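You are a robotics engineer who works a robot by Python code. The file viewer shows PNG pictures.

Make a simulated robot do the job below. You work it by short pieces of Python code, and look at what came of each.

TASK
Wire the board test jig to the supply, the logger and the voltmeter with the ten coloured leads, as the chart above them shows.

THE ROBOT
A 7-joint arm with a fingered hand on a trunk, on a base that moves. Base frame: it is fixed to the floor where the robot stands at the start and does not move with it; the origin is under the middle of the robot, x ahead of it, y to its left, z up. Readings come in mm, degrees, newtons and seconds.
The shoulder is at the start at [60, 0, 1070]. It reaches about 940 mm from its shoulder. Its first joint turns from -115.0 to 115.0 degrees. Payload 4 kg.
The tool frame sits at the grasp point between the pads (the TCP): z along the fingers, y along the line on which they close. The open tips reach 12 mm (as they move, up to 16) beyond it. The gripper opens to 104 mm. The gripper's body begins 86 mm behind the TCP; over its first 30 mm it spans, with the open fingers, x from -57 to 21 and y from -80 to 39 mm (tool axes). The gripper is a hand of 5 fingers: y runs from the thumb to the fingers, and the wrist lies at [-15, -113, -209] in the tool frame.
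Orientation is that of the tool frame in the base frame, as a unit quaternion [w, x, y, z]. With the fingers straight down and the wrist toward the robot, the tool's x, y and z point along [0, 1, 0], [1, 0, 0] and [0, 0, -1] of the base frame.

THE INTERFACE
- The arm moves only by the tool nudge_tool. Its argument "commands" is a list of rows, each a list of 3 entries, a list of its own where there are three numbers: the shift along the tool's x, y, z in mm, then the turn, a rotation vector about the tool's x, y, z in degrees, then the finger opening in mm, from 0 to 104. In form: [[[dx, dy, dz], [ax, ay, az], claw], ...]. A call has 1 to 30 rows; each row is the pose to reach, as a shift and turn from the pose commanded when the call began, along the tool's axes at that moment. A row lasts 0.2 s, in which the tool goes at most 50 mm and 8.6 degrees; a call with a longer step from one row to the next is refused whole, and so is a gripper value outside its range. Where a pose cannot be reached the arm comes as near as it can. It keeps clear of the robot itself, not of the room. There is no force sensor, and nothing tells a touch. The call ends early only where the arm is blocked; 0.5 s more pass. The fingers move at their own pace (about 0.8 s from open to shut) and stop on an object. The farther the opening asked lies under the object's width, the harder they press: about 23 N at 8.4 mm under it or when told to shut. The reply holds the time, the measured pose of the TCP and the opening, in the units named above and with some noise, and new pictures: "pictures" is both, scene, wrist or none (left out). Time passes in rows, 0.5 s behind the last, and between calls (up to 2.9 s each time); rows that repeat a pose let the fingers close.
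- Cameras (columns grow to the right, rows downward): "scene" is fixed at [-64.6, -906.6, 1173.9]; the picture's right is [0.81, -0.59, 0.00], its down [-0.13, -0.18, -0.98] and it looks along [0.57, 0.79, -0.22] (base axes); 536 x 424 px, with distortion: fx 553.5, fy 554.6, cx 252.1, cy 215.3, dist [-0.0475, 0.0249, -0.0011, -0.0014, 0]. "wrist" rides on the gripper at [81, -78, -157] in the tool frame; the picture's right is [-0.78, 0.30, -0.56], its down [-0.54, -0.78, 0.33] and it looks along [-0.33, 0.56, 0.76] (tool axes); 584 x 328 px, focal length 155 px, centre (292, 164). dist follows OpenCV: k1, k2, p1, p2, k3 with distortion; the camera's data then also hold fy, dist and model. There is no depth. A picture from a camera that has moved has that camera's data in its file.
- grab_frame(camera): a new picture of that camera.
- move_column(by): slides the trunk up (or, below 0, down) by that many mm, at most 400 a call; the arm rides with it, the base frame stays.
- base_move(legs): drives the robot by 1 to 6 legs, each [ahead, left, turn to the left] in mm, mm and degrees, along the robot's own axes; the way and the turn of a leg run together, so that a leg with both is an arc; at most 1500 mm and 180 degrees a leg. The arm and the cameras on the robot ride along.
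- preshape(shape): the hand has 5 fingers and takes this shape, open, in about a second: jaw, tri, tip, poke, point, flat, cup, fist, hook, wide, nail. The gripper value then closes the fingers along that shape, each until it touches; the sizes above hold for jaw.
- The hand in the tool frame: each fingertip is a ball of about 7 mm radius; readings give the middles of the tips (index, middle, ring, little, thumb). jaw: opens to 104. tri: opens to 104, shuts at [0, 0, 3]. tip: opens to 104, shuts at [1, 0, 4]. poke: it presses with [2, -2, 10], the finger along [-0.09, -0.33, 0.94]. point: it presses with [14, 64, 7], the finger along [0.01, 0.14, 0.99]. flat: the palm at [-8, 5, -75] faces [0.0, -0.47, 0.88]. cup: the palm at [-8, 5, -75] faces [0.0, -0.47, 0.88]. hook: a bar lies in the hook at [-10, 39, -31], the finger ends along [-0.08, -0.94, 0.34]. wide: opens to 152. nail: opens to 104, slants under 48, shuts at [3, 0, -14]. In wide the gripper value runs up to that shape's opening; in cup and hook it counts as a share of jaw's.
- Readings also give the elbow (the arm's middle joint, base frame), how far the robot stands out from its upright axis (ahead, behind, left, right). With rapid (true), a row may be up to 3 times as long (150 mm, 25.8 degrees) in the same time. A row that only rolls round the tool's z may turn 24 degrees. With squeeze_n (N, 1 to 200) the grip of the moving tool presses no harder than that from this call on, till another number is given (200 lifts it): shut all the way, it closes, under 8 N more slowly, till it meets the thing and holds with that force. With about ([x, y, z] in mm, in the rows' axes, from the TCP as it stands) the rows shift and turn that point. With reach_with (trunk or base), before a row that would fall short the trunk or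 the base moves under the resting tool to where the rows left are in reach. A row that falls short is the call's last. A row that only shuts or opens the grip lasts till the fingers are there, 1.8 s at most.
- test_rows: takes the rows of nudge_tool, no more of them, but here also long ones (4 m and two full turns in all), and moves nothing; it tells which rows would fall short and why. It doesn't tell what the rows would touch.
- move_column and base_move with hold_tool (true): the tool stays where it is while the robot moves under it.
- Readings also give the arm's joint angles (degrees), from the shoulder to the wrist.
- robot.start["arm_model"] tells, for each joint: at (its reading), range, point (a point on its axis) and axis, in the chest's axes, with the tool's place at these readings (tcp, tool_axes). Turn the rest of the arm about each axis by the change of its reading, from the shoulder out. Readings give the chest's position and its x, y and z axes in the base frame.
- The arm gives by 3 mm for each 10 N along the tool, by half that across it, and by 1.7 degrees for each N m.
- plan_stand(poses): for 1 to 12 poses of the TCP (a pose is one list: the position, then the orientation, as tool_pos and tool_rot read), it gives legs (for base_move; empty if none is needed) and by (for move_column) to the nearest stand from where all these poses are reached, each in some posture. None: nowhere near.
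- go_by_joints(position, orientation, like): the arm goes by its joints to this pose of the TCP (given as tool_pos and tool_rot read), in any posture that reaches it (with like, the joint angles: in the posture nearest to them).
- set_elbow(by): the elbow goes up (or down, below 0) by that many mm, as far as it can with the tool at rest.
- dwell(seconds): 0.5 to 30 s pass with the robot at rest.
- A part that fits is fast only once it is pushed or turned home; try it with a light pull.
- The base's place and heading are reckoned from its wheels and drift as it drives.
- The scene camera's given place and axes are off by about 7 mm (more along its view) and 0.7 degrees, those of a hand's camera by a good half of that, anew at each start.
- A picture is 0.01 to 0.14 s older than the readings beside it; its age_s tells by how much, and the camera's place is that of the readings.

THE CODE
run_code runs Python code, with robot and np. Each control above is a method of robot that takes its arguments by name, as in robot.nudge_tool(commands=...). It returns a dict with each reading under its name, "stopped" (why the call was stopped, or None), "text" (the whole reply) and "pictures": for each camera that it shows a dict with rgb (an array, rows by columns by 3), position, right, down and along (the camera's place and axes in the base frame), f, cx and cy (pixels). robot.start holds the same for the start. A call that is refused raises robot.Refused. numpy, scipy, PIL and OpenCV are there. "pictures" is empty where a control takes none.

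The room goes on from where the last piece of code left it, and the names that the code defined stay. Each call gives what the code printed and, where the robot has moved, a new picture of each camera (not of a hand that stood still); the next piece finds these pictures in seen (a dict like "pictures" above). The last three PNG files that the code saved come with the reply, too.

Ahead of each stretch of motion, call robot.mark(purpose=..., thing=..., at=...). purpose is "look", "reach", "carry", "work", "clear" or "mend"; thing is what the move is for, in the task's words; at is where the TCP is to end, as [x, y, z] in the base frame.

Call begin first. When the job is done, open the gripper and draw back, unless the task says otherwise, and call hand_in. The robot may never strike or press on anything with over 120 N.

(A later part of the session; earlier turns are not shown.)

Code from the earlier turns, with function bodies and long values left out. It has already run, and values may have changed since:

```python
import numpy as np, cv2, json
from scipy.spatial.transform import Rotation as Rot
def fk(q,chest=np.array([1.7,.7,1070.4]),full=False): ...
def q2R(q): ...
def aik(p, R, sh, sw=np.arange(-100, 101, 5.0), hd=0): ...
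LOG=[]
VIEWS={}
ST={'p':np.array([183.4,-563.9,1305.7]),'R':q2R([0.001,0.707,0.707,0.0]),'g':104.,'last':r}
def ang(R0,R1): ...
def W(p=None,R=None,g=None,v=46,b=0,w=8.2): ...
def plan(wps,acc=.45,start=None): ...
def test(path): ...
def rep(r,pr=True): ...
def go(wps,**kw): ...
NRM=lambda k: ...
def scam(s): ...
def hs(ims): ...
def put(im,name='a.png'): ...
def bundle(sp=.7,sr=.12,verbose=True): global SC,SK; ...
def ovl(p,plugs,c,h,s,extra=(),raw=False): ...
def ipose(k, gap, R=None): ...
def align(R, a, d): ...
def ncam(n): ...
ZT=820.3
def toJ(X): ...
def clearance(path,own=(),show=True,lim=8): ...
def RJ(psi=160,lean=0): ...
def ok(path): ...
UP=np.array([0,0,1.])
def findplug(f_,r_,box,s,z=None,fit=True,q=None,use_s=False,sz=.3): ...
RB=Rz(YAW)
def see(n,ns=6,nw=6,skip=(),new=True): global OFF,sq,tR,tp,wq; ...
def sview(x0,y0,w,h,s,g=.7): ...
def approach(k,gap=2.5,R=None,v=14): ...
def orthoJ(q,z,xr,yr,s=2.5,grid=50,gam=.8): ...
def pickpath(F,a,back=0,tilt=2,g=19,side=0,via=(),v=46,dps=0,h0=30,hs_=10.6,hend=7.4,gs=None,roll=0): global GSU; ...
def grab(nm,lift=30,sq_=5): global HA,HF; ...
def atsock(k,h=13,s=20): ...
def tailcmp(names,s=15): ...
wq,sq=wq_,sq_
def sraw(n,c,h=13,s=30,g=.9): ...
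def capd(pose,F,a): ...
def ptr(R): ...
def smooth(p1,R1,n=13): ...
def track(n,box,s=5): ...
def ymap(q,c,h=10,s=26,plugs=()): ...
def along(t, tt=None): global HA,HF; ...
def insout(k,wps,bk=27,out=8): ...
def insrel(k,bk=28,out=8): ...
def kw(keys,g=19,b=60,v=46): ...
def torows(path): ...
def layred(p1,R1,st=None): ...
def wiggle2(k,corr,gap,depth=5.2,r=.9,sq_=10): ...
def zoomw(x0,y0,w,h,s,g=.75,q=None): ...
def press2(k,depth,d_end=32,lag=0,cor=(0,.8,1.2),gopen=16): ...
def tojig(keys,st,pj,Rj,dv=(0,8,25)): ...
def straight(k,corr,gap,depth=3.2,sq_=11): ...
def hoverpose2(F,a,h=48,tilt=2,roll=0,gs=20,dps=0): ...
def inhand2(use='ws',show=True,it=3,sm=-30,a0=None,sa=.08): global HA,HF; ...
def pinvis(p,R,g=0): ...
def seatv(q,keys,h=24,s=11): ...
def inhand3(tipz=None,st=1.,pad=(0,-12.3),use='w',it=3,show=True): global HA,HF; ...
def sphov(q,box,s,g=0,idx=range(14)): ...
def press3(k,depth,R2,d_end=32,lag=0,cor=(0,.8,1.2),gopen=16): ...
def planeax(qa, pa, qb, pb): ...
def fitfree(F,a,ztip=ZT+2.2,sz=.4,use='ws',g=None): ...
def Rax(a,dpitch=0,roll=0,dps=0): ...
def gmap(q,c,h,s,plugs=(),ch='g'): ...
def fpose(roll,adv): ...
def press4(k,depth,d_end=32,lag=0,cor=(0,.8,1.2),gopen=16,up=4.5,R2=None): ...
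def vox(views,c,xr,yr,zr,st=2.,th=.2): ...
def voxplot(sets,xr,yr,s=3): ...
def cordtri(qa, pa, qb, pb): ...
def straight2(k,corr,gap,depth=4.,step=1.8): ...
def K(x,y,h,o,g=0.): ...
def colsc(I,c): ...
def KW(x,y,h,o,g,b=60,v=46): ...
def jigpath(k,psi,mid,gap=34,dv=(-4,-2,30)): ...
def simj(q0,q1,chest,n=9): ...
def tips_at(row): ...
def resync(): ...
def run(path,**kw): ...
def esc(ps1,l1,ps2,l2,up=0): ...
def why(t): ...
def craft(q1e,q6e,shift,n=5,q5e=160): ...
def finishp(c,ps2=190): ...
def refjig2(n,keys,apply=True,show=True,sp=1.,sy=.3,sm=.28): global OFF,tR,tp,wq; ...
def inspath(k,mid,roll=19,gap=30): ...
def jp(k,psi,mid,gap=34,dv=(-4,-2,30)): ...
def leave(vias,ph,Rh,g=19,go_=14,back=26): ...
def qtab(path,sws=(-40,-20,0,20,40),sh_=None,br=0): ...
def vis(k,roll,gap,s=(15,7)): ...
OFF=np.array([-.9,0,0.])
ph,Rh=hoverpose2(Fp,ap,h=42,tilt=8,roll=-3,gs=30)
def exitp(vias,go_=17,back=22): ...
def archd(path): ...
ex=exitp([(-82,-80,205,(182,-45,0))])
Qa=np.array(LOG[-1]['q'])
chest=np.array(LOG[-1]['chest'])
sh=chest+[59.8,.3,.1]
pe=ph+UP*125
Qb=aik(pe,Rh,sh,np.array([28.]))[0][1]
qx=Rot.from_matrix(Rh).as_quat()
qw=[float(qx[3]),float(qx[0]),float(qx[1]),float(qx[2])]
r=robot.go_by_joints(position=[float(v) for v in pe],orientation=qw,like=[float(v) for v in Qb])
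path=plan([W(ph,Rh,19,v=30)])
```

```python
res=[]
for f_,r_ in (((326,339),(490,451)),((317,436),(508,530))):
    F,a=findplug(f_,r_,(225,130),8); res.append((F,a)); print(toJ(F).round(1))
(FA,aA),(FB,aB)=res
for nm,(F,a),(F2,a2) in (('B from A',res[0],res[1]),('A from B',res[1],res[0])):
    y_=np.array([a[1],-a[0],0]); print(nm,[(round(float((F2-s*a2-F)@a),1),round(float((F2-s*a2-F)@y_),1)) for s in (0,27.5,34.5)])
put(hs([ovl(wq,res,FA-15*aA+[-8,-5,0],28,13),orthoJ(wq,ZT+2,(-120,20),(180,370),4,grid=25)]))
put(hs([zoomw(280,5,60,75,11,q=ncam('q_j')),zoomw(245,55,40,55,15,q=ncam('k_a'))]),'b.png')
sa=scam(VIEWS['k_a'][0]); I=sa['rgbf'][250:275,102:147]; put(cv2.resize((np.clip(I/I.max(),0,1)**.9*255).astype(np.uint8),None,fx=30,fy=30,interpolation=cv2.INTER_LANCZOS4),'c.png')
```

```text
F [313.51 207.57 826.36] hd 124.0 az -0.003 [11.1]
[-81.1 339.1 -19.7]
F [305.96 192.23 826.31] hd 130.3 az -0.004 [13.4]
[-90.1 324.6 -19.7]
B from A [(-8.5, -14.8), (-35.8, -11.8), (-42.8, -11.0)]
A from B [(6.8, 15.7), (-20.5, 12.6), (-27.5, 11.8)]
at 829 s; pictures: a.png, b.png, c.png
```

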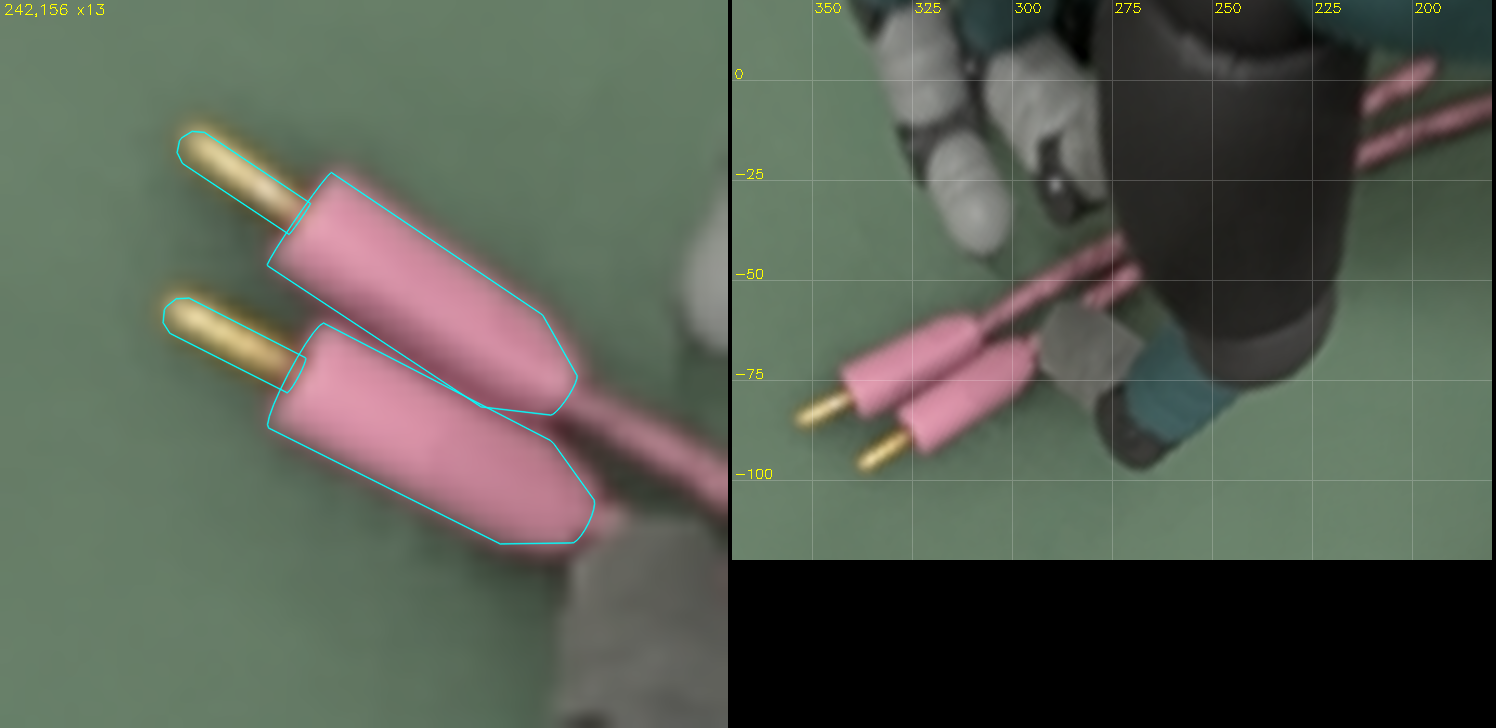

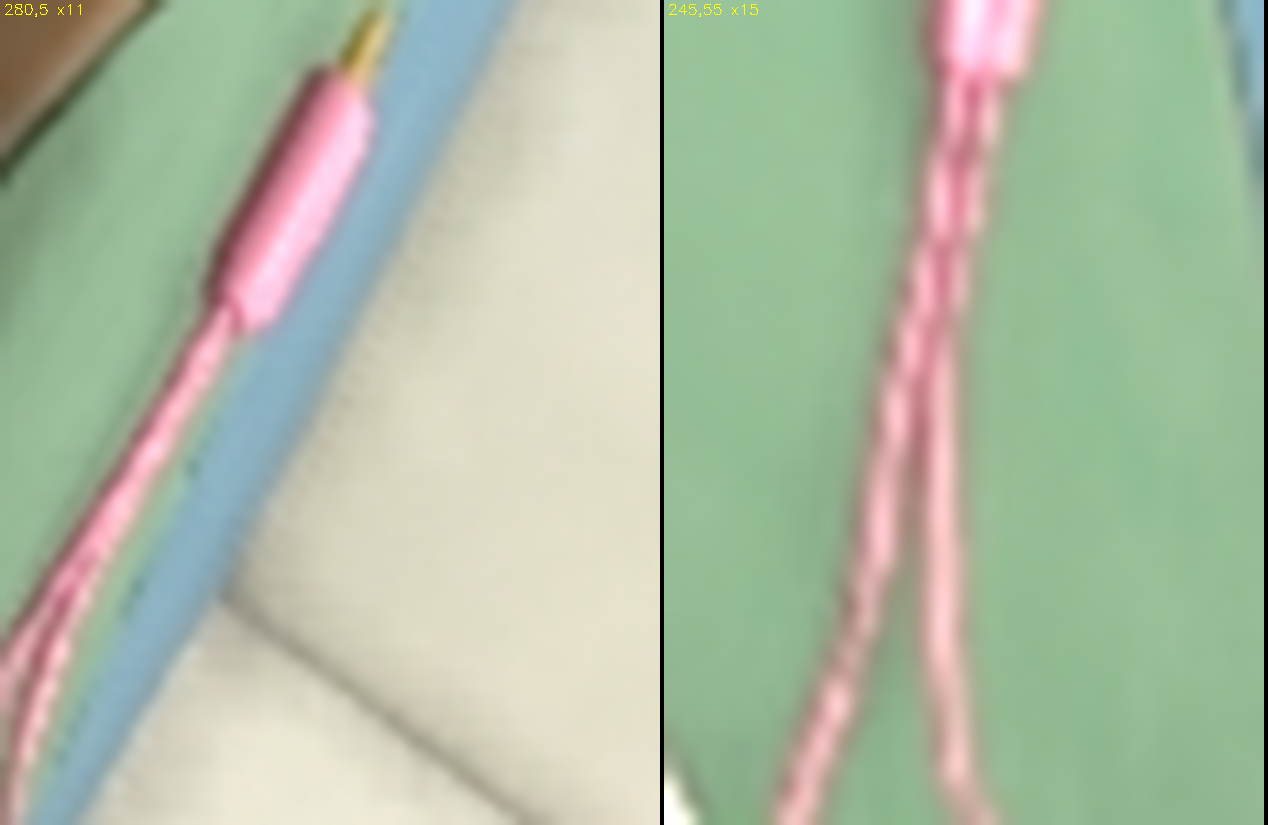

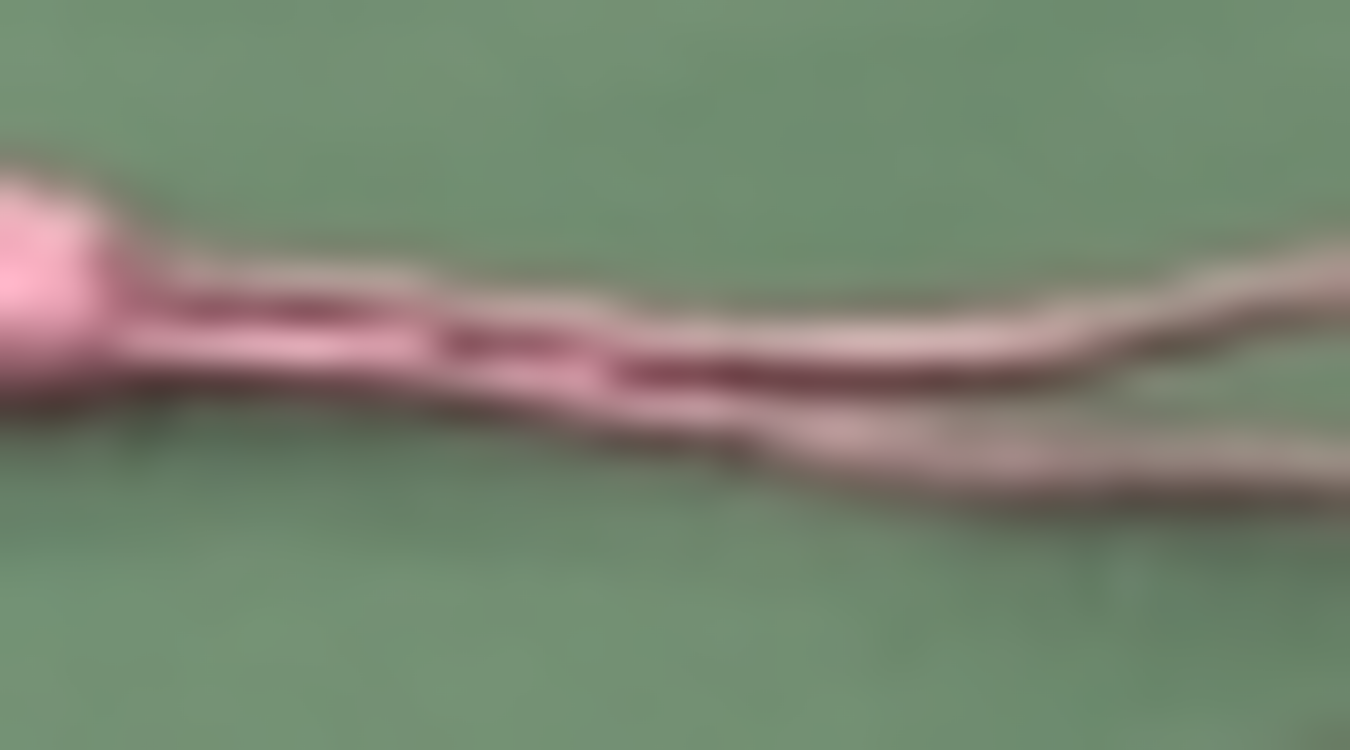

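```python
k='RTC'
pick=pickpath(FB,aB,back=20,tilt=8,roll=-3,g=19,side=-2.6,hs_=10.4,hend=7.2,gs=24.5,h0=26); print(len(pick),why(test(pick)))
HF=np.array([27.,-.3,-9.3]); HA=np.array([.992,0,.125])
st=dict(p=pick[-1][0]+UP*30,R=pick[-1][1],g=0.)
def jp2(k,psi,mid,gap=34,dv=(-4,-2,30),start=None):
    Rj=align(RJ(psi),HA,-NRM(k)); pj=ipose(k,gap,Rj)-OFF
    w=[KW(*m,0,b=70,v=36) for m in mid]; w[0]['v']=26; w[0]['b']=40
    return plan(w+[W(pj+RB@np.array(dv,float),Rj,0,v=30,b=18),W(pj,Rj,0,v=14)],start=start)
for mid,dv in [([(-82,240,130,(138,-5,0)),(-72,90,205,(165,-35,0)),(-66,-38,180,(180,-70,0))],(-14,0,28)),
               ([(-82,240,130,(140,0,0)),(-70,80,215,(172,-25,0)),(-66,-42,185,(182,-66,0))],(-14,0,28)),
               ([(-82,240,130,(140,5,0)),(-65,60,220,(175,-15,0)),(-66,-45,190,(184,-60,0))],(-12,0,28))]:
    path=jp2(k,180,mid,34,dv,st); Rj=path[-1][1]; ext=[(st['p'],st['R'],0.)]+path+[(ipose(k,g_,Rj)-OFF,Rj,0.) for g_ in (10,-8,-15)]
    print(len(ext),test(ext)[:200]); print(archd(path))
qtab(path[::3]+path[-1:],br=1)
```

```text
7 OK
23 would fall short: row 13, 14, 15, 16, 17, 18, 19, 20, 21, 22, 23 (row 13: the arm would meet the robot's body; short by 16.0 mm and 5.0 degrees; another posture of the arm reaches the last pose; with 
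[144, 142, 143, 137, 130, 112, 92, 76, 64, 60, 58, 57, 58, 51, 42, 31, 19, 11, 5]
24 every row is in reach
fingertips at the last pose, as now bent (base frame): [[381.0, -153.0, 870.0], [349.0, -173.0, 886.0], [344.0, -176.0, 903.0], [338.0, -177.0, 915.0], [380.0, -187.0, 870.0]]
[143, 140, 139, 136, 127, 110, 90, 75, 64, 64, 65, 65, 67, 60, 53, 43, 31, 19, 11, 5]
25 every row is in reach
fingertips at the last pose, as now bent (base frame): [[381.0, -153.0, 870.0], [349.0, -173.0, 886.0], [344.0, -176.0, 903.0], [338.0, -177.0, 915.0], [380.0, -187.0, 870.0]]
[142, 137, 135, 133, 123, 106, 85, 69, 60, 66, 68, 72, 74, 67, 61, 54, 42, 31, 19, 11, 5]
0 (131, 8, -3) -72 -29 -19 -55 53 | -56 -15 -16 -49 32 | -38 0 -11 -45 9 | -20 15 -3 -43 -14 | -4 29 4 -43 -39
1 (138, 6, -1) -66 -33 -29 -62 43 | -48 -18 -27 -53 24 | -28 0 -22 -45 3 | -8 18 -11 -40 -22 | 9 33 1 -38 -50
2 (153, -2, 1) -51 -40 -48 -69 20 | -32 -22 -50 -55 6 | -8 0 -46 -41 -9 | 15 22 -34 -29 -33 | 33 40 -4 -22 -74
3 (170, -15, 1) -32 -48 -71 -75 -6 | -13 -28 -76 -57 -12 | 13 0 -81 -39 -17 | 41 28 -84 -21 -21 | 60 48 -79 -2 -33
4 (179, -38, 1) -8 -43 -71 -88 -46 | 10 -24 -78 -70 -51 | 35 0 -84 -51 -54 | 59 24 -90 -33 -55 | 78 43 -103 -14 -49
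5 (-177, -62, 0) 14 -31 -72 -103 -80 | 32 -17 -81 -85 -84 | 51 0 -89 -67 -86 | 71 17 -99 -49 -84 | 89 31 -114 -32 -76
6 (-180, -82, 0) 24 -21 -69 -115 -102 | 40 -11 -81 -99 -106 | 57 0 -92 -82 -107 | 74 11 -103 -65 -105 | 90 21 -118 -49 -98
7 (180, -83, 0) 23 -21 -65 -115 -100 | 39 -11 -78 -100 -105 | 55 0 -90 -83 -107 | 71 11 -102 -67 -105 | 87 21 -116 -51 -99
at 829 s; pictures: scene, wrist
```

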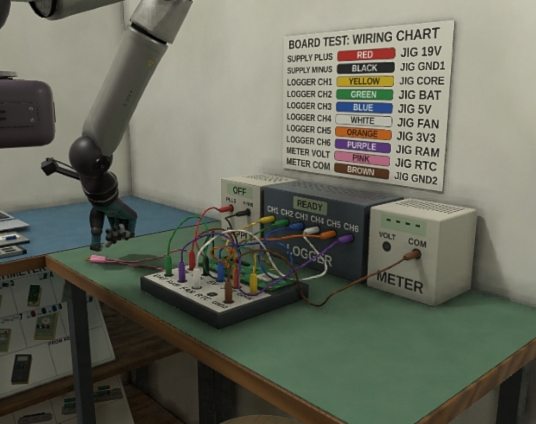

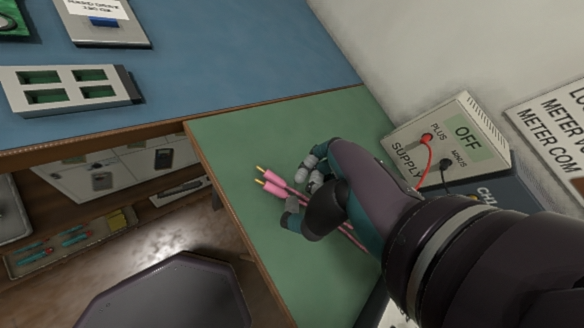

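```python
robot.mark(purpose='reach',thing='pink lead, first plug',at=[float(v) for v in pick[-1][0]])
run(pick)
see('k_d',5,7)
put(hs([ovl(wq,res,FB-12*aB+[4,3,0],34,12),ovl(sq,res,FB-10*aB,(28,22),14)]))
```

```text
t=831.0 cmd=[321.4 171.8 810.6] d=[ 2.7 -1.3  3.4] dr=[-0.  -0.1 -0.1] gw=18.6 idx=[  3.1  14.5 -15.5] th=[  3.3 -17.8 -15.8] q=[-10  84  25 114   1 -44 -32] ch=1289.4 
k_d OFF [ 1.6 -1.5  3.2] dR [ 0.1 -0.3  0. ] nsock 0 vents []
at 831 s; pictures: scene, wrist, a.png
```

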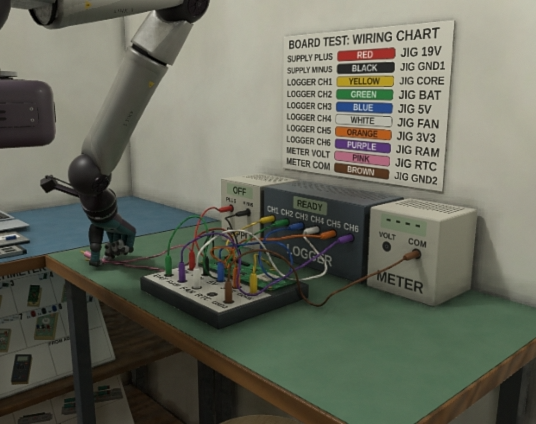

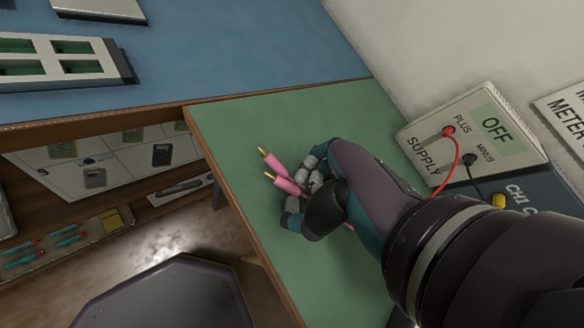

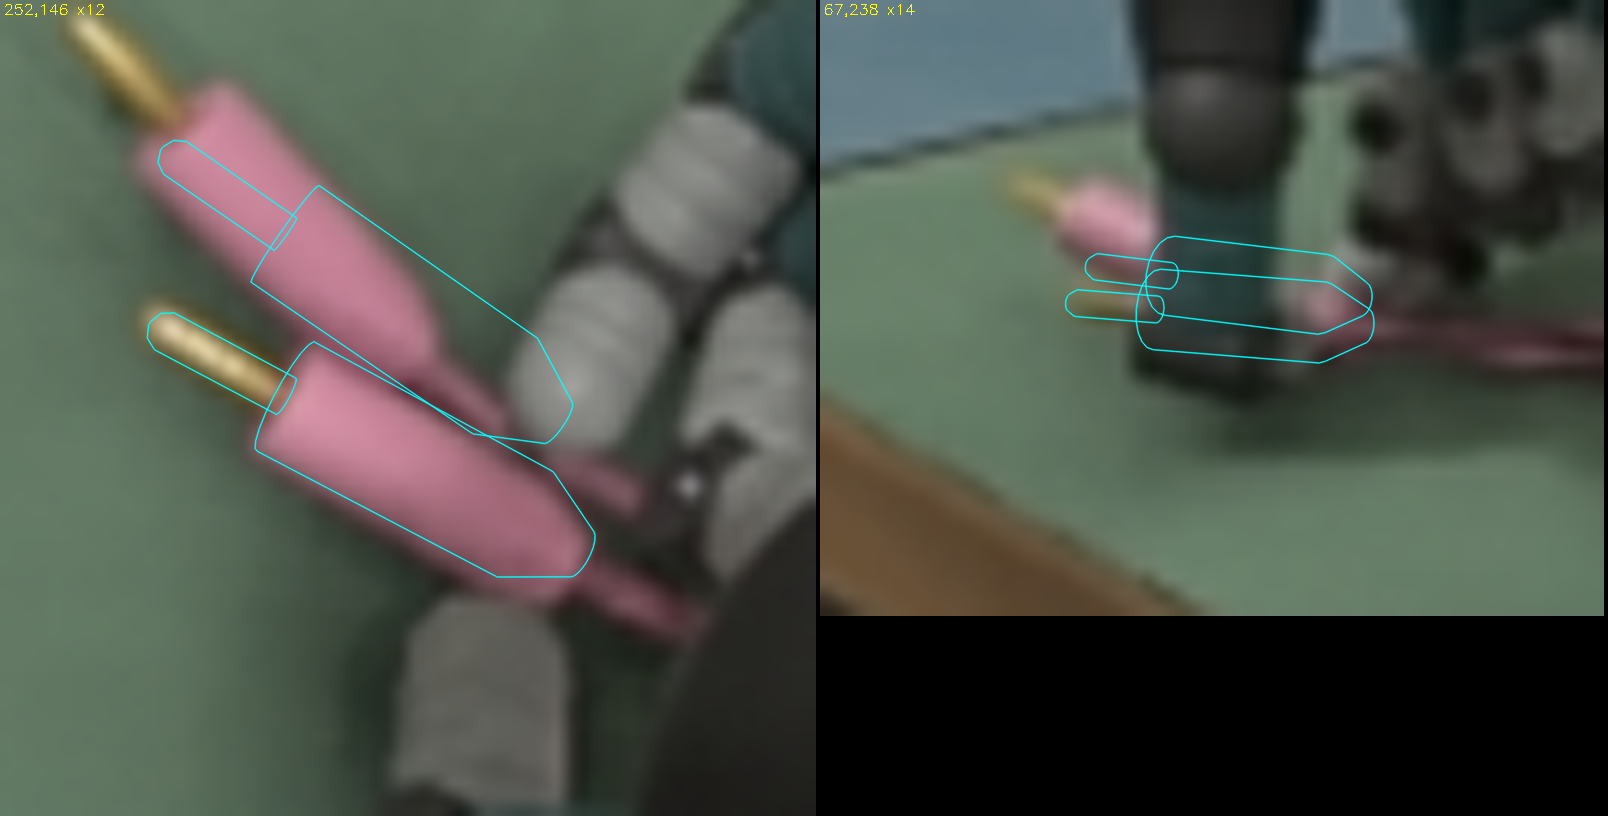

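```python
robot.mark(purpose='carry',thing='pink plug to jig socket RTC',at=[float(v) for v in SK['RTC']])
GSU=26.
grab('k_g')
inhand2(a0=np.array([.99,0,.12]))
put(hs([zoomw(225,130,130,130,6),sview(70,215,130,80,7)]),'b.png')
```

```text
t=832.7 cmd=[321.4 171.8 810.6] d=[4.2 1.2 2.2] dr=[-0.1 -0.3 -0.1] gw=11.4 idx=[  3.3  12.2 -15.4] th=[  2.4 -12.2 -15.7] q=[-10  84  25 114   1 -44 -32] ch=1289.0 
t=834.0 cmd=[321.4 171.8 840.6] d=[-0.2 -0.1  0.5] dr=[-0.2  0.   0.1] gw=8.6 idx=[  4.1  10.  -14.6] th=[  3.6 -12.  -15.9] q=[ -9  79  26 118   3 -43 -33] ch=1290.1 
k_g OFF [-1.6 -0.2  0.6] dR [-0.1 -0.   0.3] nsock 0 vents []
HF [30.45 -1.54 -7.32] HA [ 0.99 -0.04  0.14] tip [45.29 -2.1  -5.19] at pads [  3.    -0.51 -11.26] sd [0.25 0.23 0.45 0.29 0.52] [17.4, 12.3]
at 834 s; pictures: scene, wrist, a.png, b.png
```

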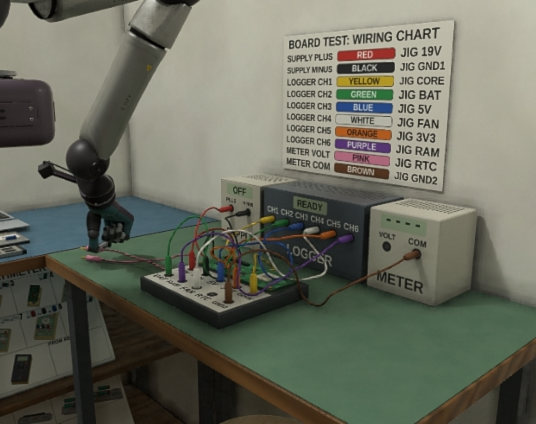

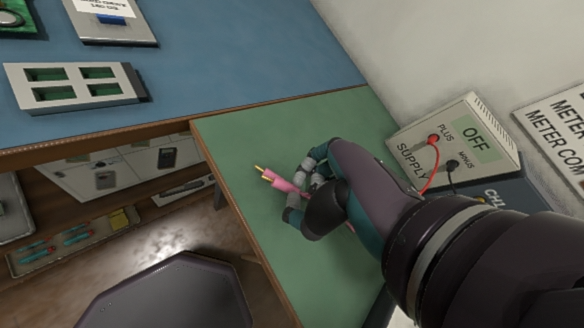

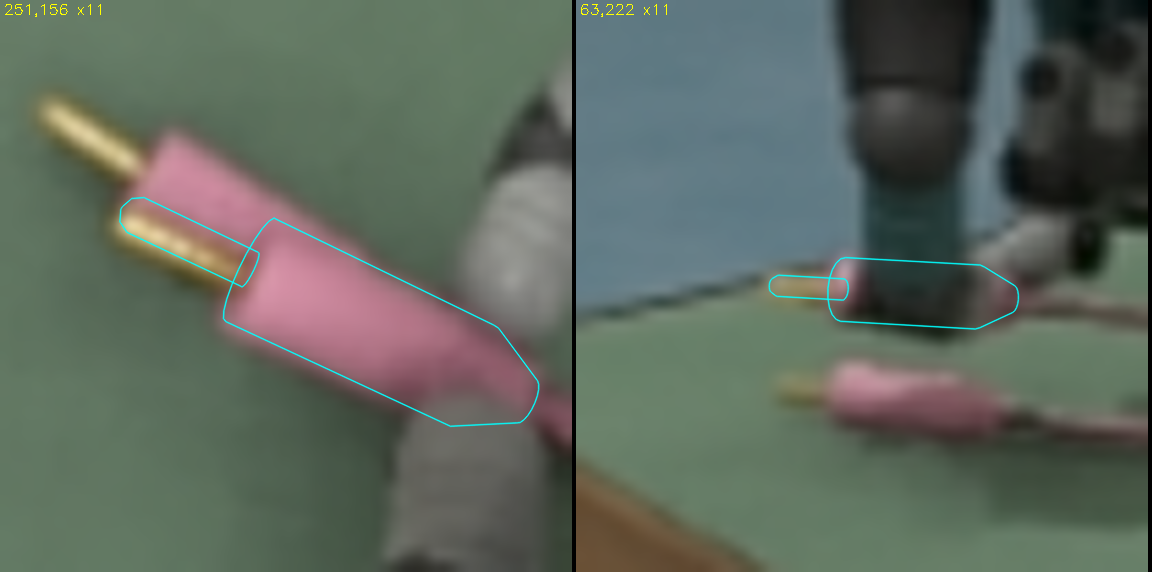

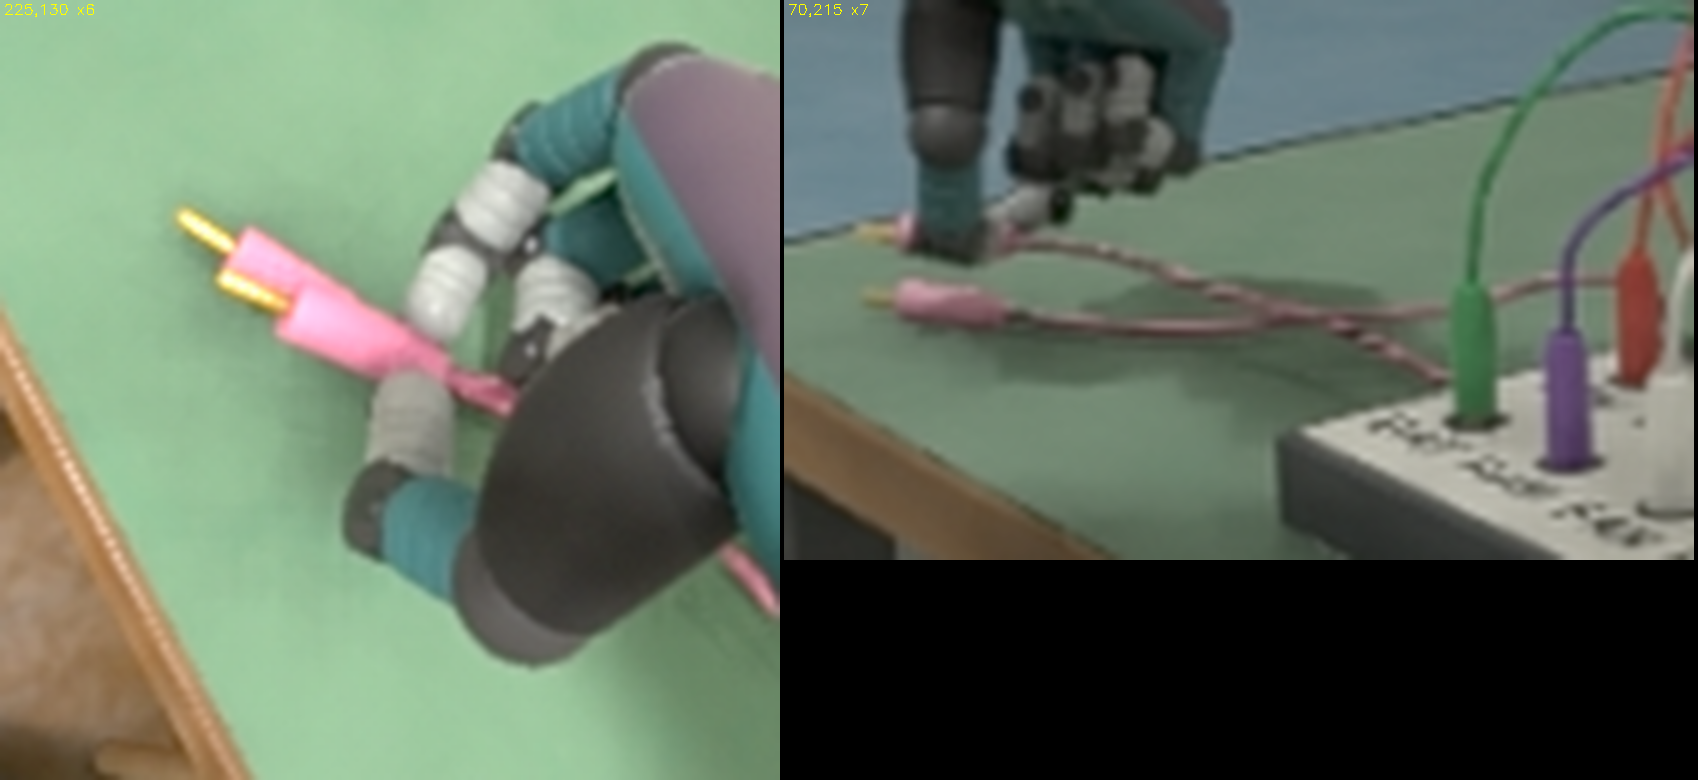

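```python
go([W(ST['p']+RB@np.array([2,-14,14.]),None,0,v=9)],squeeze_n=9)
see('k_g2',6,8)
put(hs([zoomw(255,160,60,45,13,q=ncam('k_g')),zoomw(255,160,60,45,13)]),'b.png')
HF=HF+[0,-.8,0]; inhand2(a0=np.array([.99,0,.13]))
```

```text
t=835.2 cmd=[324.8 158.  854.6] d=[1.1 0.2 0.4] dr=[-0.2  0.   0.1] gw=6.9 idx=[  3.5   9.7 -13.5] th=[  2.9 -12.  -14.4] q=[ -7  76  26 121   2 -42 -33] ch=1290.1 
k_g2 OFF [-0.5  0.2  1.7] dR [-0.2 -0.1  0.3] nsock 0 vents []
HF [30.63 -1.77 -7.18] HA [ 0.99 -0.05  0.16] tip [45.43 -2.46 -4.83] at pads [  3.    -0.48 -11.56] sd [0.3  0.24 0.5  0.33 0.56] [17.0, 14.8]
at 835 s; pictures: scene, wrist, b.png, a.png
```

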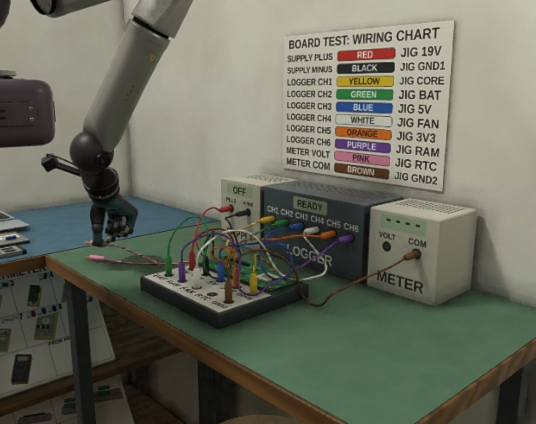

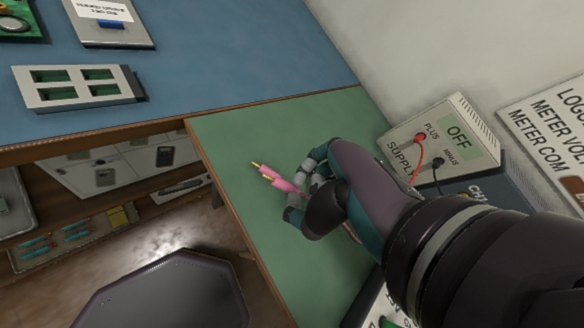

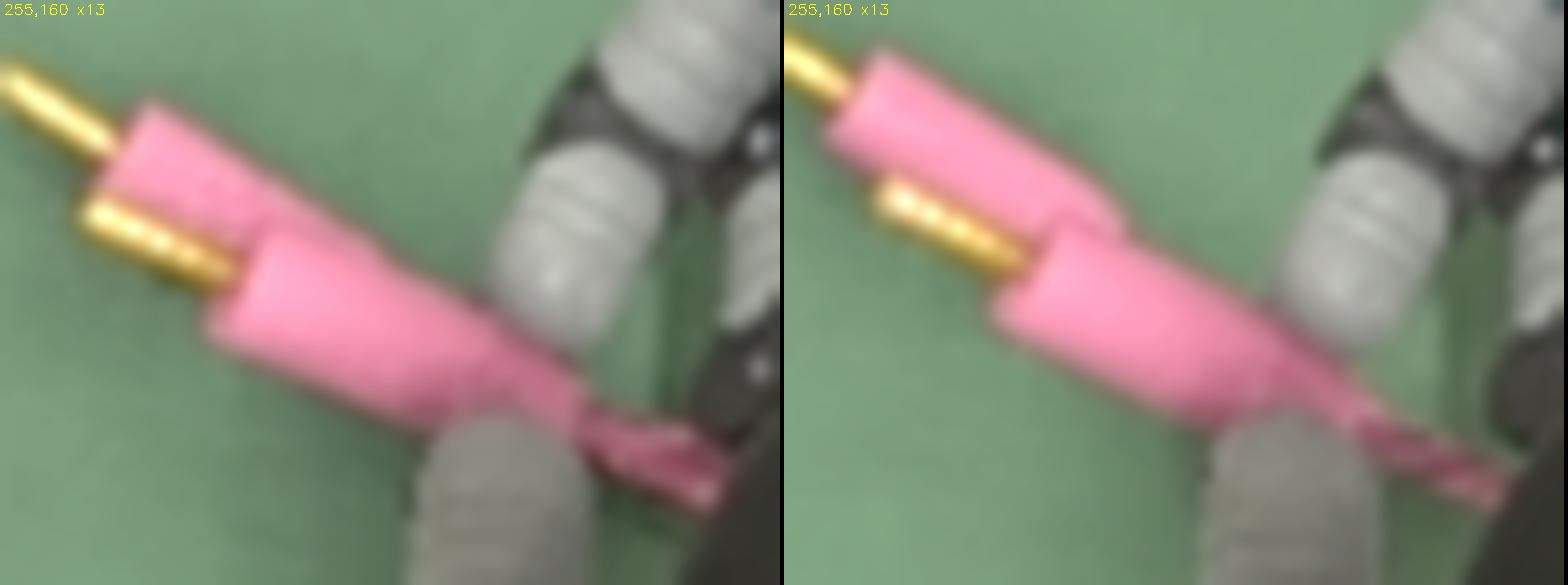

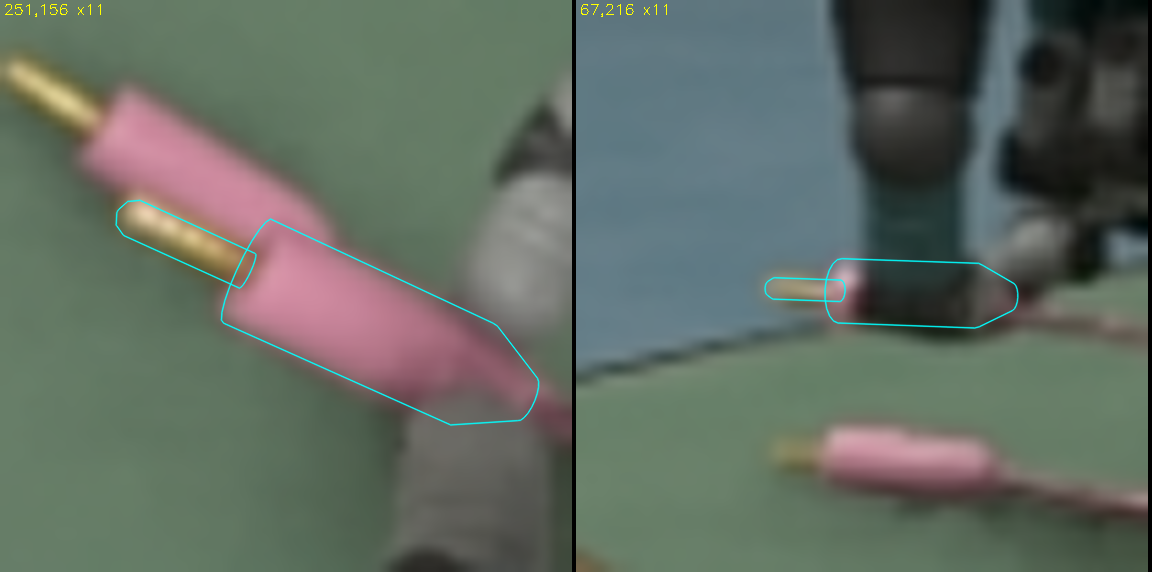

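```python
HF=np.array([29.,-.5,-8.2]); HA=np.array([.99,0,.135]); OFF=np.array([-.6,0,.5])
cands=[jp2(k,179.5,mid,34,dv) for mid,dv in [([(-80,235,135,(140,0,0)),(-68,80,215,(172,-25,0)),(-66,-42,185,(182,-66,0))],(-14,0,28)),([(-80,235,135,(140,5,0)),(-65,60,220,(175,-15,0)),(-66,-45,190,(184,-60,0))],(-12,0,28))]]
for path in cands:
    Rj=path[-1][1]; ext=path+[(ipose(k,g_,Rj)-OFF,Rj,0.) for g_ in (10,-8,-15)]
    t_=test(ext); print(len(ext),why(t_),archd(path))
    if t_.startswith('every'): break
else: raise RuntimeError('reach')
clearance(path[2:],lim=20)
robot.mark(purpose='carry',thing='pink plug to jig socket RTC',at=[float(v) for v in path[-1][0]])
run(path)
see('k_j',8,7)
JK=('BAT','RAM','FAN','GND2','5V','3V3','CORE')
refjig2('k_j',JK)
put(hs([zoomw(180,10,220,260,3),sview(70,180,240,150,4)]),'b.png')
inhand2()
```

```text
22 OK [135, 135, 135, 128, 116, 96, 79, 66, 64, 66, 66, 68, 63, 56, 46, 34, 22, 13, 7]
17 rows; near: {}
t=840.4 cmd=[ 393.7 -169.3  922.9] d=[-0.9 -0.3  0.1] dr=[-0.   0.1 -0.1] gw=6.8 idx=[  3.2  10.7 -13.6] th=[  2.9 -12.  -14.4] q=[  57   90    1  112  -90  -82 -108] ch=1289.2 
k_j OFF [-1.6 -0.7 -0.5] dR [-0.2  0.2  0.2] nsock 1 vents []
k_j seen [('BAT', np.float64(1.18)), ('RAM', np.float64(0.87)), ('FAN', np.float64(1.0)), ('GND2', np.float64(0.97)), ('5V', np.float64(1.34)), ('3V3', np.float64(1.07)), ('CORE', np.float64(0.69))] -> dx,dy,yaw [ 0.56 -0.82 -0.09]
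k_j left [('BAT', np.float64(0.07)), ('RAM', np.float64(-0.2)), ('FAN', np.float64(-0.02)), ('GND2', np.float64(0.11)), ('5V', np.float64(0.35)), ('3V3', np.float64(0.23)), ('CORE', np.float64(-0.13))]
OFF [-0.99 -1.43 -0.53]
HF [30.19 -1.3  -7.13] HA [ 0.99 -0.02  0.1 ] tip [45.12 -1.54 -5.68] at pads [ 3.   -0.85 -9.78] sd [0.5  0.41 0.41 0.47 0.72] [14.6, 15.0]
at 843 s; pictures: scene, wrist, c.png, b.png, a.png
```

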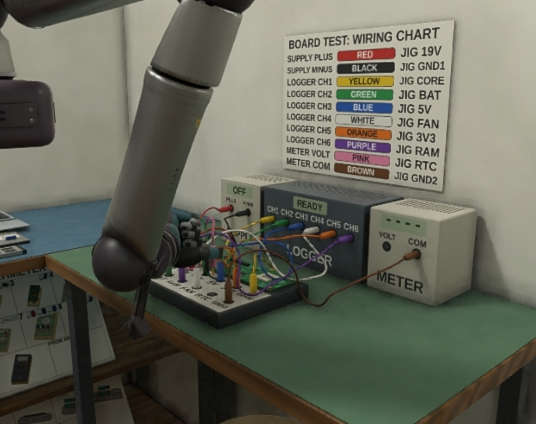

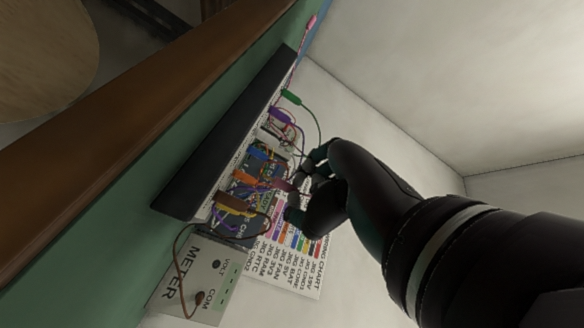

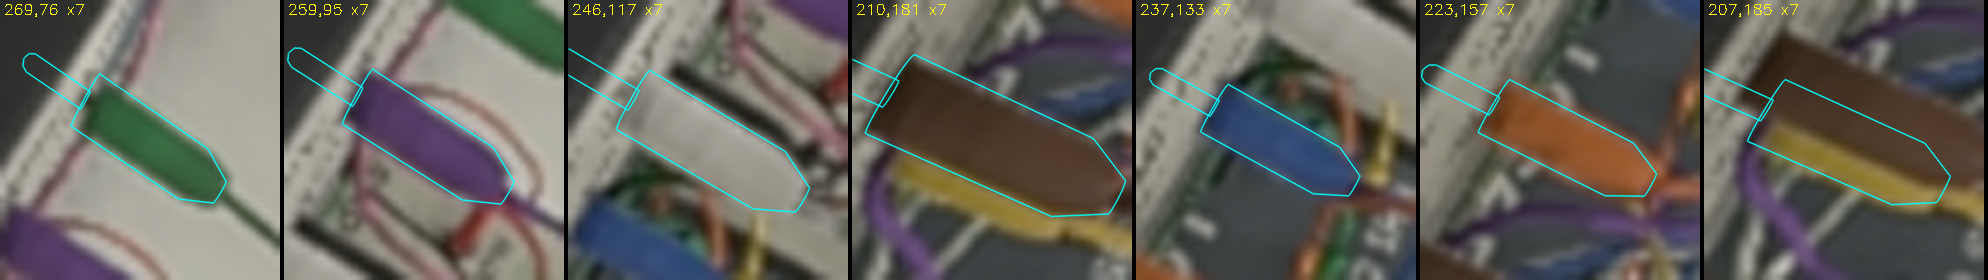

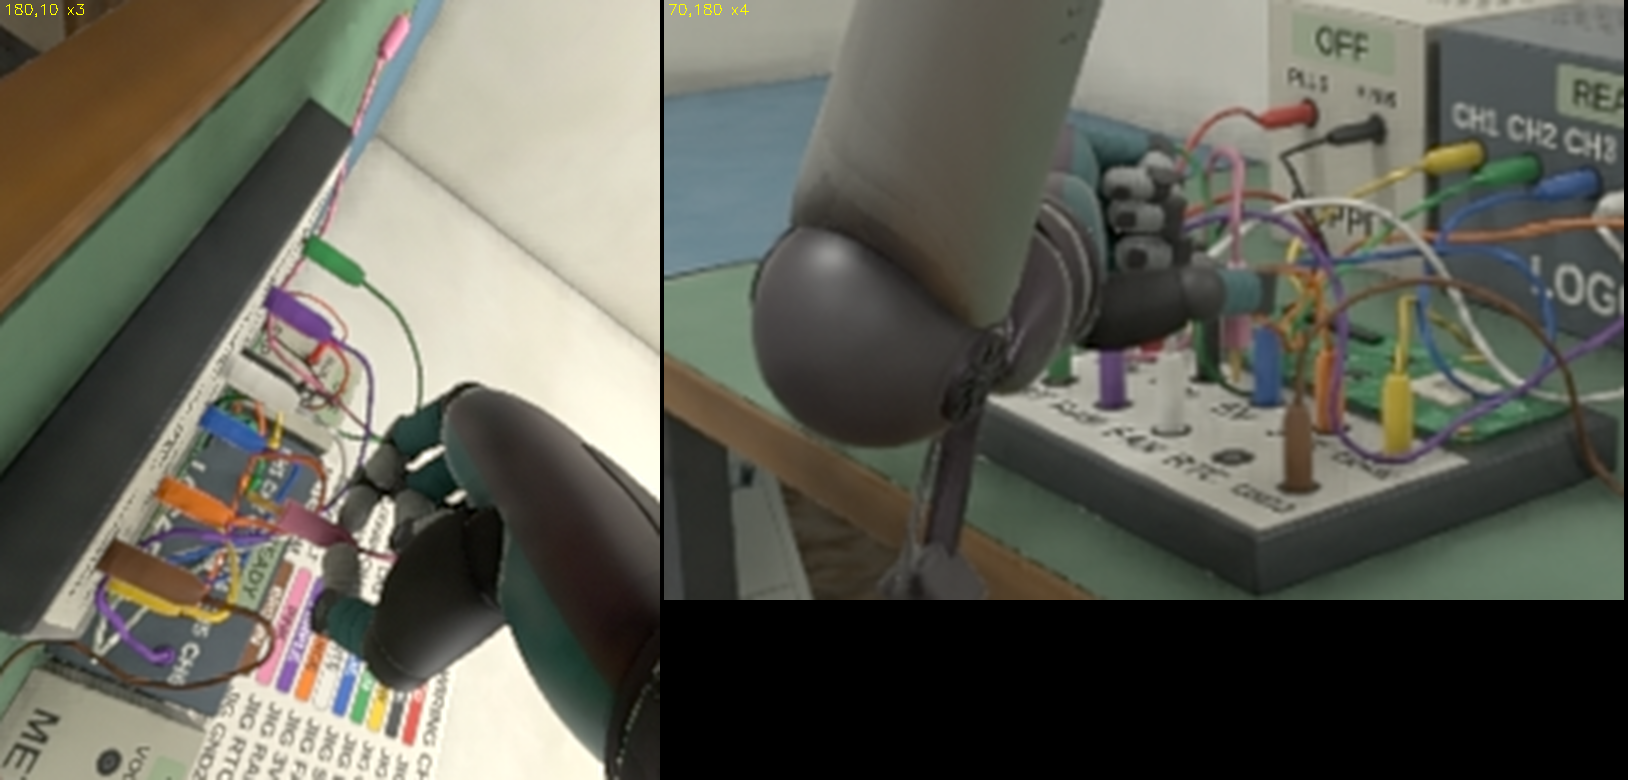

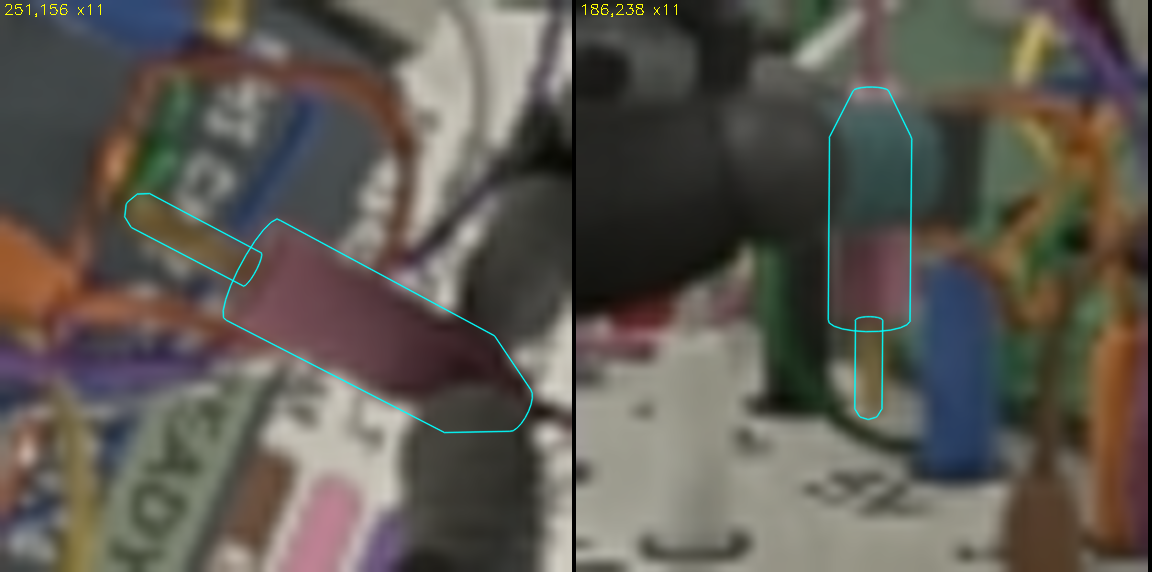

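```python
along(-1.0)
approach(k,3.0)
see('k_k',10,8); refjig2('k_k',('BAT','RAM','FAN','GND2','5V','3V3'),show=False)
inhand2(show=False); atsock(k)
put(hs([sraw('k_k',SK[k]+6*NRM(k)),sraw('k_j',SK[k]+6*NRM(k))]),'b.png')
```

```text
HF [30.41 -1.73 -7.98] HA [ 0.99 -0.02  0.1 ] tip [45.34 -1.98 -6.55]
4 rows; near: {'FAN': (6.7, 3, (7, 37, -28))}
t=844.4 cmd=[ 392.9 -167.1  894.8] d=[ 0.3 -0.   0.1] dr=[0.1 0.2 0. ] gw=6.8 idx=[  3.2  10.7 -13.6] th=[  2.9 -12.  -14.4] q=[  57   96    1  106  -92  -84 -108] ch=1289.2 
k_k OFF [-0.6 -0.7  0. ] dR [0.1 0.1 0.2] nsock 1 vents []
k_k seen [('BAT', np.float64(0.46)), ('RAM', np.float64(0.31)), ('FAN', np.float64(0.4)), ('GND2', np.float64(0.73)), ('5V', np.float64(1.29)), ('3V3', np.float64(0.55))] -> dx,dy,yaw [-0.35 -0.79 -0.16]
k_k left [('BAT', np.float64(-0.05)), ('RAM', np.float64(-0.14)), ('FAN', np.float64(-0.12)), ('GND2', np.float64(-0.01)), ('5V', np.float64(0.65)), ('3V3', np.float64(-0.02))]
OFF [-0.82 -1.49  0.04]
HF [29.01 -1.34 -6.82] HA [ 0.99 -0.04  0.11] tip [43.91 -1.93 -5.22] at pads [ 3.   -0.32 -9.62] sd [0.48 0.36 0.35 0.44 0.66] [16.9, 13.2]
tip-mouth [ 1.52 -0.14  4.89]
mouth px [264. 381.] tip px [279. 321.]
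at 844 s; pictures: scene, wrist, a.png, b.png
```

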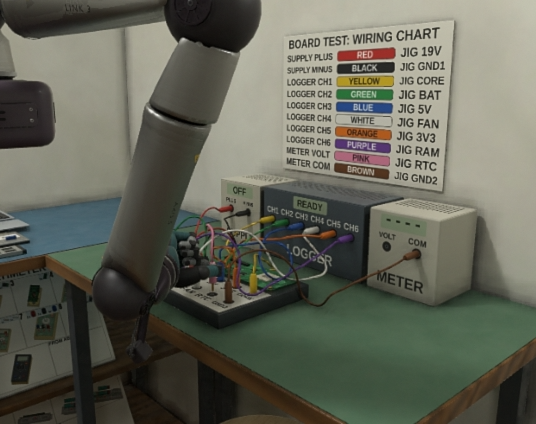

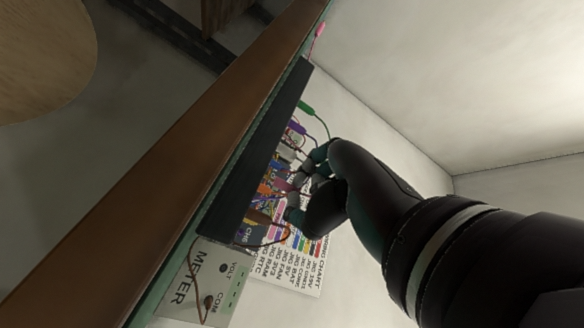

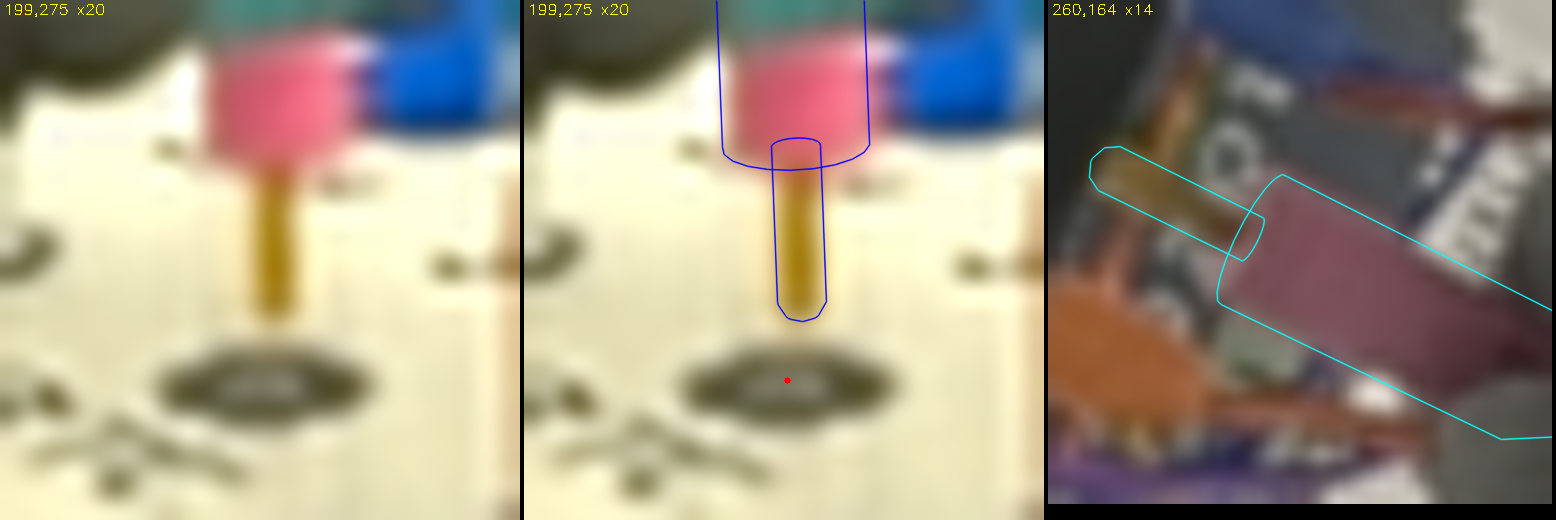

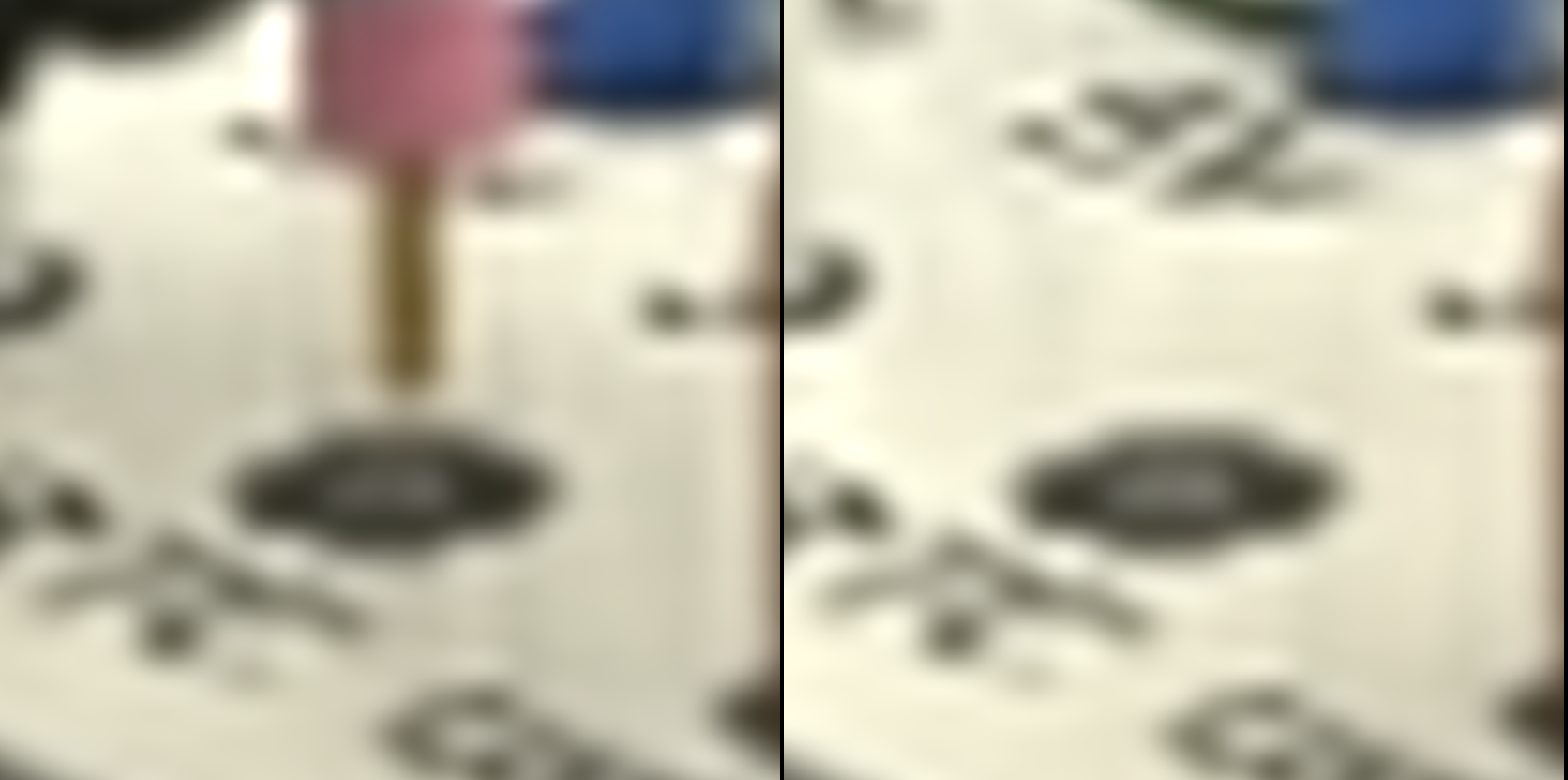

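```python
straight2(k,(-1.1,.25,0),4.8,4.0)
see('k_l',8,8)
put(hs([sraw('k_k',SK[k]+8*NRM(k)),sraw('k_l',SK[k]+8*NRM(k))]),'b.png'); put(tailcmp(['k_k','k_l']))
```

```text
t=845.9 cmd=[ 391.8 -166.9  886. ] d=[-1.1 -0.6  0.4] dr=[0.1 0.3 0. ] gw=6.8 idx=[  3.2  10.7 -13.6] th=[  1.4 -11.8 -14. ] q=[  57   97    1  105  -92  -84 -108] ch=1289.2 
k_l OFF [-1.7 -0.4 -0.1] dR [0.1 0.2 0.2] nsock 1 vents []
at 846 s; pictures: scene, wrist, b.png, a.png
```

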